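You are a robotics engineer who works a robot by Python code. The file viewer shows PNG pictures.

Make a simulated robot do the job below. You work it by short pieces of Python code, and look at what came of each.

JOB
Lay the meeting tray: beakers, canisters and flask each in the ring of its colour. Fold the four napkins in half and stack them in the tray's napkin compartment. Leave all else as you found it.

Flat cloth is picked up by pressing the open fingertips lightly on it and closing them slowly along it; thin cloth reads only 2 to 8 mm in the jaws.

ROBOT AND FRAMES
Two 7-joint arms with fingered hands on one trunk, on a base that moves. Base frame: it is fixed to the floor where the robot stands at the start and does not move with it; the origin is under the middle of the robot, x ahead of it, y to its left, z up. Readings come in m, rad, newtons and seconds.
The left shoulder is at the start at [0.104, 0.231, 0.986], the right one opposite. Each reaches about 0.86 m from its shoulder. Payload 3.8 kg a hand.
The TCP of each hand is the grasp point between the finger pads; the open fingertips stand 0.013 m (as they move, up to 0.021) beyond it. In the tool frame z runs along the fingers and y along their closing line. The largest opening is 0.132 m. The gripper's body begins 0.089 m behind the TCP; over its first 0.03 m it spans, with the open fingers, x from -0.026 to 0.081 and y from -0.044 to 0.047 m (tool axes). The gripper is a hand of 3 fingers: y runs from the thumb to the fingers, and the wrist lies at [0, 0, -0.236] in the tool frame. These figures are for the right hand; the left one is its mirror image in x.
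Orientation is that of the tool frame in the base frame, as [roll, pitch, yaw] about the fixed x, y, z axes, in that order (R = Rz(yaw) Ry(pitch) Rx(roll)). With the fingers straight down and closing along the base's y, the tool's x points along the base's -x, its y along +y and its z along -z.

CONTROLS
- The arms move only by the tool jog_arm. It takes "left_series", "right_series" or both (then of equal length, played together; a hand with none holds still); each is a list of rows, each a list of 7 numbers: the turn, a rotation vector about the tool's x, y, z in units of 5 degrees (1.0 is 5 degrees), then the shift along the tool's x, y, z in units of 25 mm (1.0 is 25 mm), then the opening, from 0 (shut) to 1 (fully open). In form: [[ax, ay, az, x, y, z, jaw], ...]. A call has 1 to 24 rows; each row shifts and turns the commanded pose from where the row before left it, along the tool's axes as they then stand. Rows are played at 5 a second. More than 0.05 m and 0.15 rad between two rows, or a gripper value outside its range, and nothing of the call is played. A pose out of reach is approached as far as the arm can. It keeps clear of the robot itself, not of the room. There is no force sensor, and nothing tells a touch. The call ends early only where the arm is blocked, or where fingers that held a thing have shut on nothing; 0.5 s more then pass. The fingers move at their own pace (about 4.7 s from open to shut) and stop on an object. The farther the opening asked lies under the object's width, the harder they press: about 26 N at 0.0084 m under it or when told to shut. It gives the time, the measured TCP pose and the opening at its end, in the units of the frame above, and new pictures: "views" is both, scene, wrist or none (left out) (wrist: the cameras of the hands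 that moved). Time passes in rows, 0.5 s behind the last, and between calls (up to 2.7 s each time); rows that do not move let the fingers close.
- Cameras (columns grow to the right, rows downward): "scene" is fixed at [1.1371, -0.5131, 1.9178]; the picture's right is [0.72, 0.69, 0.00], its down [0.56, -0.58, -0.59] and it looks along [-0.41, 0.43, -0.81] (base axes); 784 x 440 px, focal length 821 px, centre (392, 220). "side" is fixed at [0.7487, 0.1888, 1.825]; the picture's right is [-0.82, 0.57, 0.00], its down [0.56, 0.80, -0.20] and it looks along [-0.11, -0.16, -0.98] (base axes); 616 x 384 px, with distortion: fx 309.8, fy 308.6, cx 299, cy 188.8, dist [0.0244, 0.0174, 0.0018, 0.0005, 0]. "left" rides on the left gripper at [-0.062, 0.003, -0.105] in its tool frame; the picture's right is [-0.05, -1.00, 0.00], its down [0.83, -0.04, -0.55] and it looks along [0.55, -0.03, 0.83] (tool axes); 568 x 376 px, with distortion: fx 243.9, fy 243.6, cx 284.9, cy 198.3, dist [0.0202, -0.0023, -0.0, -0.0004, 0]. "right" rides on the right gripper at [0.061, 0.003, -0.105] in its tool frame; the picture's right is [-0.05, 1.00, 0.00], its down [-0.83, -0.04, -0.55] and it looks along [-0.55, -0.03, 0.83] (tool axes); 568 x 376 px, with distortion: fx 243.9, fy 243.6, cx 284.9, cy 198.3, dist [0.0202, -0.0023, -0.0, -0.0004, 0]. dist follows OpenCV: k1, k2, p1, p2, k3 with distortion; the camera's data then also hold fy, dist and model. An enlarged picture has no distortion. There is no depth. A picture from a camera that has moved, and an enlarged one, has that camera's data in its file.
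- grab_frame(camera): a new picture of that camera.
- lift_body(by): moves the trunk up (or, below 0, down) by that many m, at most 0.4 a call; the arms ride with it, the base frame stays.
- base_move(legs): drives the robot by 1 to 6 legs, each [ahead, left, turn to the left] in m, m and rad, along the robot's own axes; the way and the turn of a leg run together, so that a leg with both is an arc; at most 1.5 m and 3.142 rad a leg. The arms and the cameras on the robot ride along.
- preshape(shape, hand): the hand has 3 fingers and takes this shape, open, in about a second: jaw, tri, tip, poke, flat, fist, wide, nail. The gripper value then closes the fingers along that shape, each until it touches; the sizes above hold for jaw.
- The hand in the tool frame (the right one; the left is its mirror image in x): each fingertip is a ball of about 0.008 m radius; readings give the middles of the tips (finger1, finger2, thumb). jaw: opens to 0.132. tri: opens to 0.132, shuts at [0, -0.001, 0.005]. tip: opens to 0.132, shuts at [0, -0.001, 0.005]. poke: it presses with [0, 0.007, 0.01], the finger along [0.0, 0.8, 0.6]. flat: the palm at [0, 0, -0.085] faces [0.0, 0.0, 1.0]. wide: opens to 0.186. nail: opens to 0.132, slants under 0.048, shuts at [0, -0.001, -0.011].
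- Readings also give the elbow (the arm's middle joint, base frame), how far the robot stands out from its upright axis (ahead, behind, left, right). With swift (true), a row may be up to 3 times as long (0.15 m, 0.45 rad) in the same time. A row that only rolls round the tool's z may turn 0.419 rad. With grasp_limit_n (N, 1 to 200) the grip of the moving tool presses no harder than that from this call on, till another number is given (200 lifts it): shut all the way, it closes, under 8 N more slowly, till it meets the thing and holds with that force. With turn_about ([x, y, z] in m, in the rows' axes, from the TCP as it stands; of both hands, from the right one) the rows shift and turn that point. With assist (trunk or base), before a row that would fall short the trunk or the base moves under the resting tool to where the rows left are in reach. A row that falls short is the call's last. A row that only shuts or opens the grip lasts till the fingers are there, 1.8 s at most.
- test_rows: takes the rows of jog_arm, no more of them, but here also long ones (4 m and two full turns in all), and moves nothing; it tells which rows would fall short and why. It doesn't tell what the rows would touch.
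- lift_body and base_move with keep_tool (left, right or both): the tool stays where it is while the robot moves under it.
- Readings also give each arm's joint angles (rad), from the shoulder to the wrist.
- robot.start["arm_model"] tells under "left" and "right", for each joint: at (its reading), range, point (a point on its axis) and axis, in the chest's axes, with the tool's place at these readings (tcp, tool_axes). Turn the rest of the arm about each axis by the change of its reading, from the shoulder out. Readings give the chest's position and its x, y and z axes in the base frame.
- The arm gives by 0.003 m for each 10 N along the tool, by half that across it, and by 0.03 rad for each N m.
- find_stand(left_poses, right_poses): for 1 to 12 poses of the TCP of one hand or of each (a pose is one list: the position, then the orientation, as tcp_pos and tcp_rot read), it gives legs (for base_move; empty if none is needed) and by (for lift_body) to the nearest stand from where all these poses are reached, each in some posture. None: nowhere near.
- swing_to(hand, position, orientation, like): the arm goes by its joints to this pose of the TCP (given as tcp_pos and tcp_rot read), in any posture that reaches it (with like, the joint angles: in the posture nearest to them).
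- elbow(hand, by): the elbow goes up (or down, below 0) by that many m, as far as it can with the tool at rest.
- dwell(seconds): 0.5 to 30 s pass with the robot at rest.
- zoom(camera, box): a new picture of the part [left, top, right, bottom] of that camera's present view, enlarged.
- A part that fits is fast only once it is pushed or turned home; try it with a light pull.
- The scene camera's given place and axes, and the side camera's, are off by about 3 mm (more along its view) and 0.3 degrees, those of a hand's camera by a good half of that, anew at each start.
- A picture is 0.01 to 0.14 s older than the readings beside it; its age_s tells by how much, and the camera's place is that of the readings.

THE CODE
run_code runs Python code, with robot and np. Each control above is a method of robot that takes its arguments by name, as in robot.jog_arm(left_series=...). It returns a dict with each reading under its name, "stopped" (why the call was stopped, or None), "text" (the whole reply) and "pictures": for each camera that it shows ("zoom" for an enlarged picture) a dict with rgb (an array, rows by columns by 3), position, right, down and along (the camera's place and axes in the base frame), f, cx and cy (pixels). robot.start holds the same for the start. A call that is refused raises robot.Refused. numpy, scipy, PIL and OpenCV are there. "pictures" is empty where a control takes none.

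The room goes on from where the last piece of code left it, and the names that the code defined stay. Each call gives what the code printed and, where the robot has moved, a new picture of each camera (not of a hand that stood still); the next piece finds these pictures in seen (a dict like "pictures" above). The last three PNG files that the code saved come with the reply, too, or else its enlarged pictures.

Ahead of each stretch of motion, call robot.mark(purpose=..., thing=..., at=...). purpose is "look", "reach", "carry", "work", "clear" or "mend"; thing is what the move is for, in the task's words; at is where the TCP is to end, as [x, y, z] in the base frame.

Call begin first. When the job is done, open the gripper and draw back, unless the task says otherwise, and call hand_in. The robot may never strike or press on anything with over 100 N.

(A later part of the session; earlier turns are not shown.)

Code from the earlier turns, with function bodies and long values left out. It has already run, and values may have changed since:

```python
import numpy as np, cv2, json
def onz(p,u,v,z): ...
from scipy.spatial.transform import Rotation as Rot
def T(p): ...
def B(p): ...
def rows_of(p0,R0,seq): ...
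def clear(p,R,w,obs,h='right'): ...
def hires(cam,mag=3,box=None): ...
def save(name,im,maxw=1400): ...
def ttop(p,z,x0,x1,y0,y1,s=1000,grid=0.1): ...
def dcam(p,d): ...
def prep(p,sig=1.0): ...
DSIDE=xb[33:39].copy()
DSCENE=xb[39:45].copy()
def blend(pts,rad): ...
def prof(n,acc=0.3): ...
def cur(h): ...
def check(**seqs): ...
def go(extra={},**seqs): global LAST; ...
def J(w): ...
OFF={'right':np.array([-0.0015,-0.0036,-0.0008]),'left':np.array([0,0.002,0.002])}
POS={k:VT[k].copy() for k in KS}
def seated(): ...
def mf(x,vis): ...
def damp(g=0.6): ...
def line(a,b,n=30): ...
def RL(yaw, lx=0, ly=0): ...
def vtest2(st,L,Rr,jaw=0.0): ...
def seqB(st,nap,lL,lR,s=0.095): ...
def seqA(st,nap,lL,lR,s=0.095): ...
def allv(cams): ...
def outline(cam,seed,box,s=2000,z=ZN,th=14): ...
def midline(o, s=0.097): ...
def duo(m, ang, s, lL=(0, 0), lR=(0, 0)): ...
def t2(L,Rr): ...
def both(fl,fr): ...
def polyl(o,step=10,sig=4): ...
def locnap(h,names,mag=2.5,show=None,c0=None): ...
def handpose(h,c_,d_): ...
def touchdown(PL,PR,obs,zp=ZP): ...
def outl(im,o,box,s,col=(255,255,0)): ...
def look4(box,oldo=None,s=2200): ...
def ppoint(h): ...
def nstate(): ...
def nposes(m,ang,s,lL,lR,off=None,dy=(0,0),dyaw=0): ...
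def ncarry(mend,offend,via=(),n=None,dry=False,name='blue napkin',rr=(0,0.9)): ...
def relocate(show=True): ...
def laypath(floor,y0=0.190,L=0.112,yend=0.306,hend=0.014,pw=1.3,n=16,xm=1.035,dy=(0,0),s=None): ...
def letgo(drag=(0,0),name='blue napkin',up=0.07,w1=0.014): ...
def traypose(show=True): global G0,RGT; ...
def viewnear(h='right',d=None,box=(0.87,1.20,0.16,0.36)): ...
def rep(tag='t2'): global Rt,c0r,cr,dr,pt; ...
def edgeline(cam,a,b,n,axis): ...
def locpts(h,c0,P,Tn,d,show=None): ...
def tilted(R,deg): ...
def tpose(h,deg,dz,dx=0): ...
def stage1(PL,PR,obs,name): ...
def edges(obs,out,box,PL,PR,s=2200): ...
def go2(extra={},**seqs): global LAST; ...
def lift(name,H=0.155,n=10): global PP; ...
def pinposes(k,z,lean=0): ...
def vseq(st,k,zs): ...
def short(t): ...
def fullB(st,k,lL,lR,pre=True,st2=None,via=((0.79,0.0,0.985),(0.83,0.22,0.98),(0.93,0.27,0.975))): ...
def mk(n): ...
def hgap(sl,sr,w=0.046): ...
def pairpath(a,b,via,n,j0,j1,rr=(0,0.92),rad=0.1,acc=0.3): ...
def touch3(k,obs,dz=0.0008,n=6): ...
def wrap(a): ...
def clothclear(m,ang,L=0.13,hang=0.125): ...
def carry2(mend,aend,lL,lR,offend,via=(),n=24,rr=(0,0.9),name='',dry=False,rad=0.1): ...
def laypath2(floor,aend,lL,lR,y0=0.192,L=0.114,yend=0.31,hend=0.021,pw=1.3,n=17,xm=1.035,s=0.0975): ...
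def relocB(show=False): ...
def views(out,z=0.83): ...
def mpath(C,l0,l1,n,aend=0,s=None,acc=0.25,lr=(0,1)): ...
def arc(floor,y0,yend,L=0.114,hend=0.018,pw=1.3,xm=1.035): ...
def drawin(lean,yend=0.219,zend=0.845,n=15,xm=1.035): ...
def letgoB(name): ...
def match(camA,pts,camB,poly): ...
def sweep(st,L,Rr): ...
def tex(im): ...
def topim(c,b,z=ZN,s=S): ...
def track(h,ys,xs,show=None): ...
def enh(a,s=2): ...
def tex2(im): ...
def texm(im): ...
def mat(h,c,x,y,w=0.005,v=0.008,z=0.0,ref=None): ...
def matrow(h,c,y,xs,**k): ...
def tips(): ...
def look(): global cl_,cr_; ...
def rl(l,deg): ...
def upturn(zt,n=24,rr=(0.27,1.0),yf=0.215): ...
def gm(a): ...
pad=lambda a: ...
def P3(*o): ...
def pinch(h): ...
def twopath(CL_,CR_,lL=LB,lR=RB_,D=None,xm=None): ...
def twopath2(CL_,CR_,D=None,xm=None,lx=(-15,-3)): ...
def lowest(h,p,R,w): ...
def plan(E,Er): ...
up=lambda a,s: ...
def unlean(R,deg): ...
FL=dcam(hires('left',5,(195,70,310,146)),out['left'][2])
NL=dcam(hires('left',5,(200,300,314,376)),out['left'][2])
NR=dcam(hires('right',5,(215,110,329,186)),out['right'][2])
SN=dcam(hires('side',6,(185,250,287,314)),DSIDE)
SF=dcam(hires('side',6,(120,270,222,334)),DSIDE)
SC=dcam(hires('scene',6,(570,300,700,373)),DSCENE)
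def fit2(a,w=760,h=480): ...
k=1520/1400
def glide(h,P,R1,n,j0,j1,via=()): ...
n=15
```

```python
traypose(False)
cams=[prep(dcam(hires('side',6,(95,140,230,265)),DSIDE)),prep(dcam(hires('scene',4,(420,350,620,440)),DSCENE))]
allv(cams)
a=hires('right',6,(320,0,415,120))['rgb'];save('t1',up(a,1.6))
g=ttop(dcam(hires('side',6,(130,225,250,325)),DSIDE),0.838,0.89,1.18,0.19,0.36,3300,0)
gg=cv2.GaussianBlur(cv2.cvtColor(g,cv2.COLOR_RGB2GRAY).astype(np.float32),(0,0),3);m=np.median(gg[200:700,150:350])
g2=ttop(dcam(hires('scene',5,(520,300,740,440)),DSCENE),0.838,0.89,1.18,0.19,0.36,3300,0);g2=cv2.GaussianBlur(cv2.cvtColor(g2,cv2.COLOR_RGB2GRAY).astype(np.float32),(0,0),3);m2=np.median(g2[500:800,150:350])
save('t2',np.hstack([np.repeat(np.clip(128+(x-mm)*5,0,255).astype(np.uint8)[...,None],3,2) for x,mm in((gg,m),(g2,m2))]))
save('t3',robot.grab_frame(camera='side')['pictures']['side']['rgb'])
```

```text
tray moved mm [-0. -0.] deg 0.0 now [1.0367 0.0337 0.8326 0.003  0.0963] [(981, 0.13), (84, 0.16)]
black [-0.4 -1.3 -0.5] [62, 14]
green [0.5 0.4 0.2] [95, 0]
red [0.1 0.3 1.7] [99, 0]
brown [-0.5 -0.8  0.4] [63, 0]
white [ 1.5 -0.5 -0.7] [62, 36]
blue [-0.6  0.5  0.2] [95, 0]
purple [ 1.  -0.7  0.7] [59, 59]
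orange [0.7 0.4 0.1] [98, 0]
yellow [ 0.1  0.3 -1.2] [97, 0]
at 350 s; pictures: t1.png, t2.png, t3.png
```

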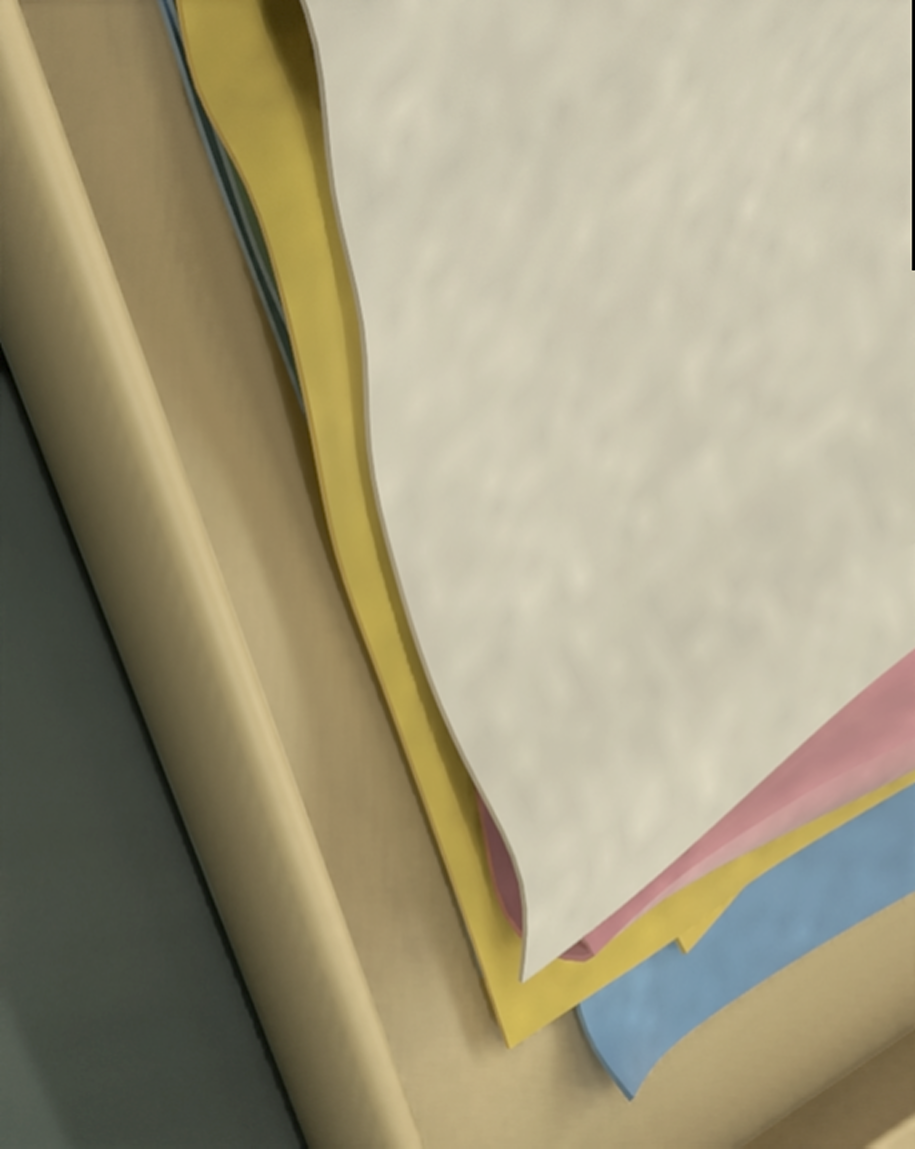

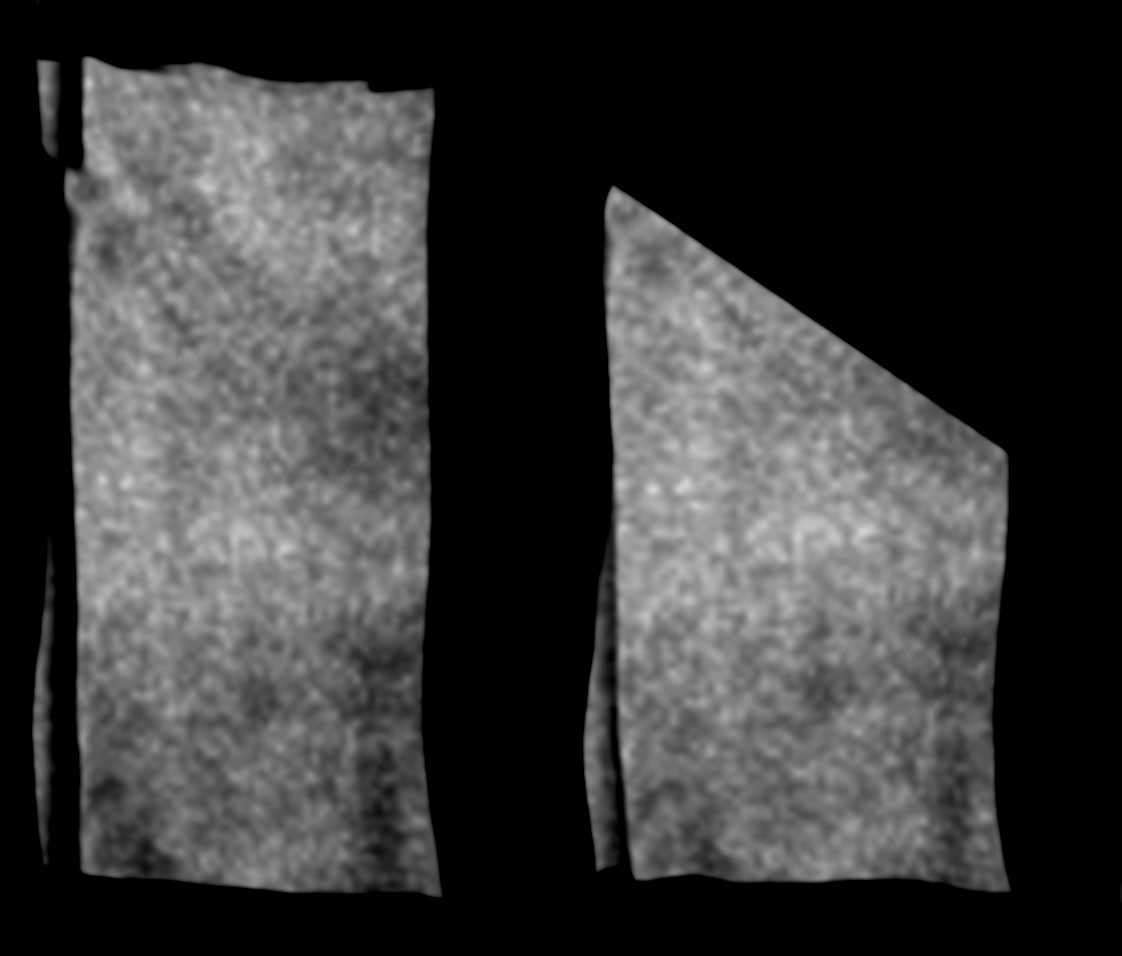

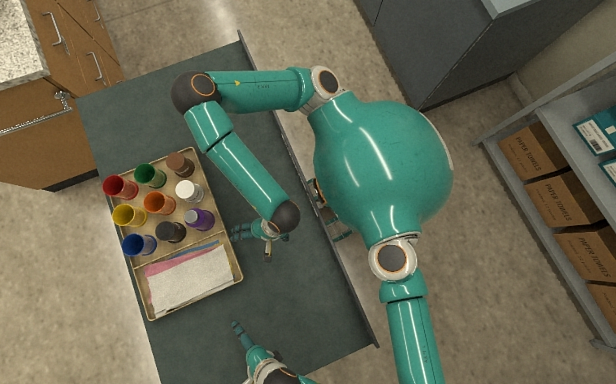

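```python
Sd=dcam(hires('side',6,(170,232,250,300)),DSIDE);Sc=dcam(hires('scene',6,(540,315,700,440)),DSCENE)
b=(0.905,1.04,0.215,0.355);s=2000;zs=np.arange(0.826,0.858,0.0005);sc=[]
def tx(im):
    g=cv2.cvtColor(im,cv2.COLOR_RGB2GRAY).astype(np.float32);return np.clip(cv2.GaussianBlur(g,(0,0),1.3)-cv2.GaussianBlur(g,(0,0),5),-6,6)
for z in zs:
    A=tx(topim(Sd,b,z,s));C=tx(topim(Sc,b,z,s));f=lambda a:cv2.GaussianBlur(a,(0,0),sigmaX=7,sigmaY=11)
    sc.append(f(A*C)/np.sqrt(f(A*A)*f(C*C)+1e-6))
sc=np.array(sc);Z=zs[sc.argmax(0)];Q=sc.max(0)
ys=np.arange(0.335,0.229,-0.01);print('y    ',' '.join('%6.3f'%y for y in ys))
for x in(1.02,1.0,0.98,0.965,0.95,0.94,0.93,0.922):
    i=int((b[1]-x)*s);print('%.3f'%x,' '.join(('%6.1f'%((Z[i,int((b[3]-y)*s)]-0.8218)*1000)) if Q[i,int((b[3]-y)*s)]>0.5 else '     -' for y in ys))
```

```text
y      0.335  0.325  0.315  0.305  0.295  0.285  0.275  0.265  0.255  0.245  0.235
1.020   26.2   20.2   18.2   17.2   16.2   12.7    7.2    5.2    5.2    6.2    7.7
1.000   26.2   22.2   20.2   18.2   16.7      -    6.7    5.2    5.7    6.7    8.2
0.980   25.7   21.7   20.7   19.2   17.2      -    6.7    5.2    5.7    6.7    9.7
0.965   25.2   20.2   20.2   19.2   17.2   15.2    7.2    5.2    5.2    7.2   10.7
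0.950   24.7   18.7   18.7   17.2   15.7      -    7.2    5.7    5.7    8.2   11.7
0.940   23.7   16.7   17.7   16.2   14.7   11.7    7.7    6.2    6.2    9.7   12.7
0.930   21.7   15.7   16.2   16.2   13.7   12.2    7.7    6.7    7.2   10.2   13.2
0.922   20.7   15.2   15.7   16.2   14.2   12.2    8.2    7.2    7.7   10.2   13.7
at 350 s; pictures: 3483_zoom.png, 3484_zoom.png, 3485_zoom.png
```

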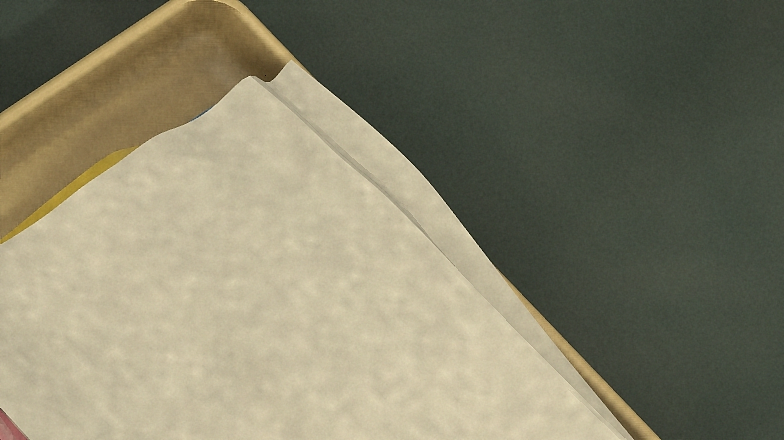

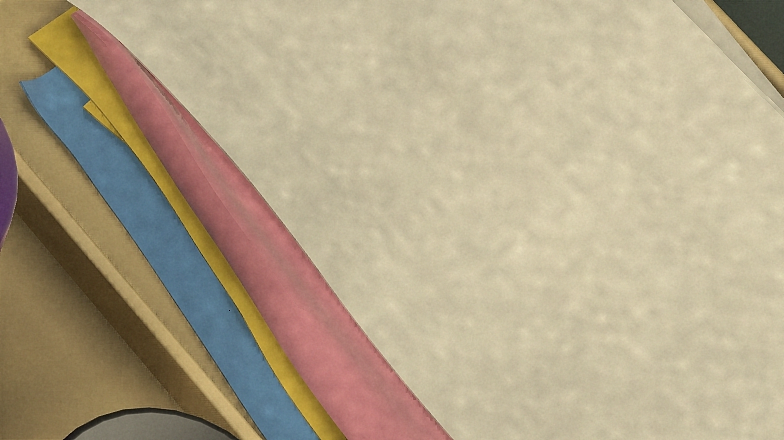

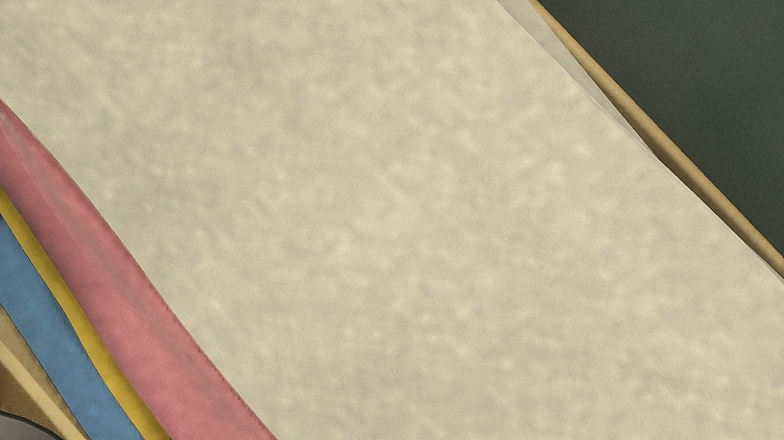

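Request:
hand_in()

```text
Handed in.
```

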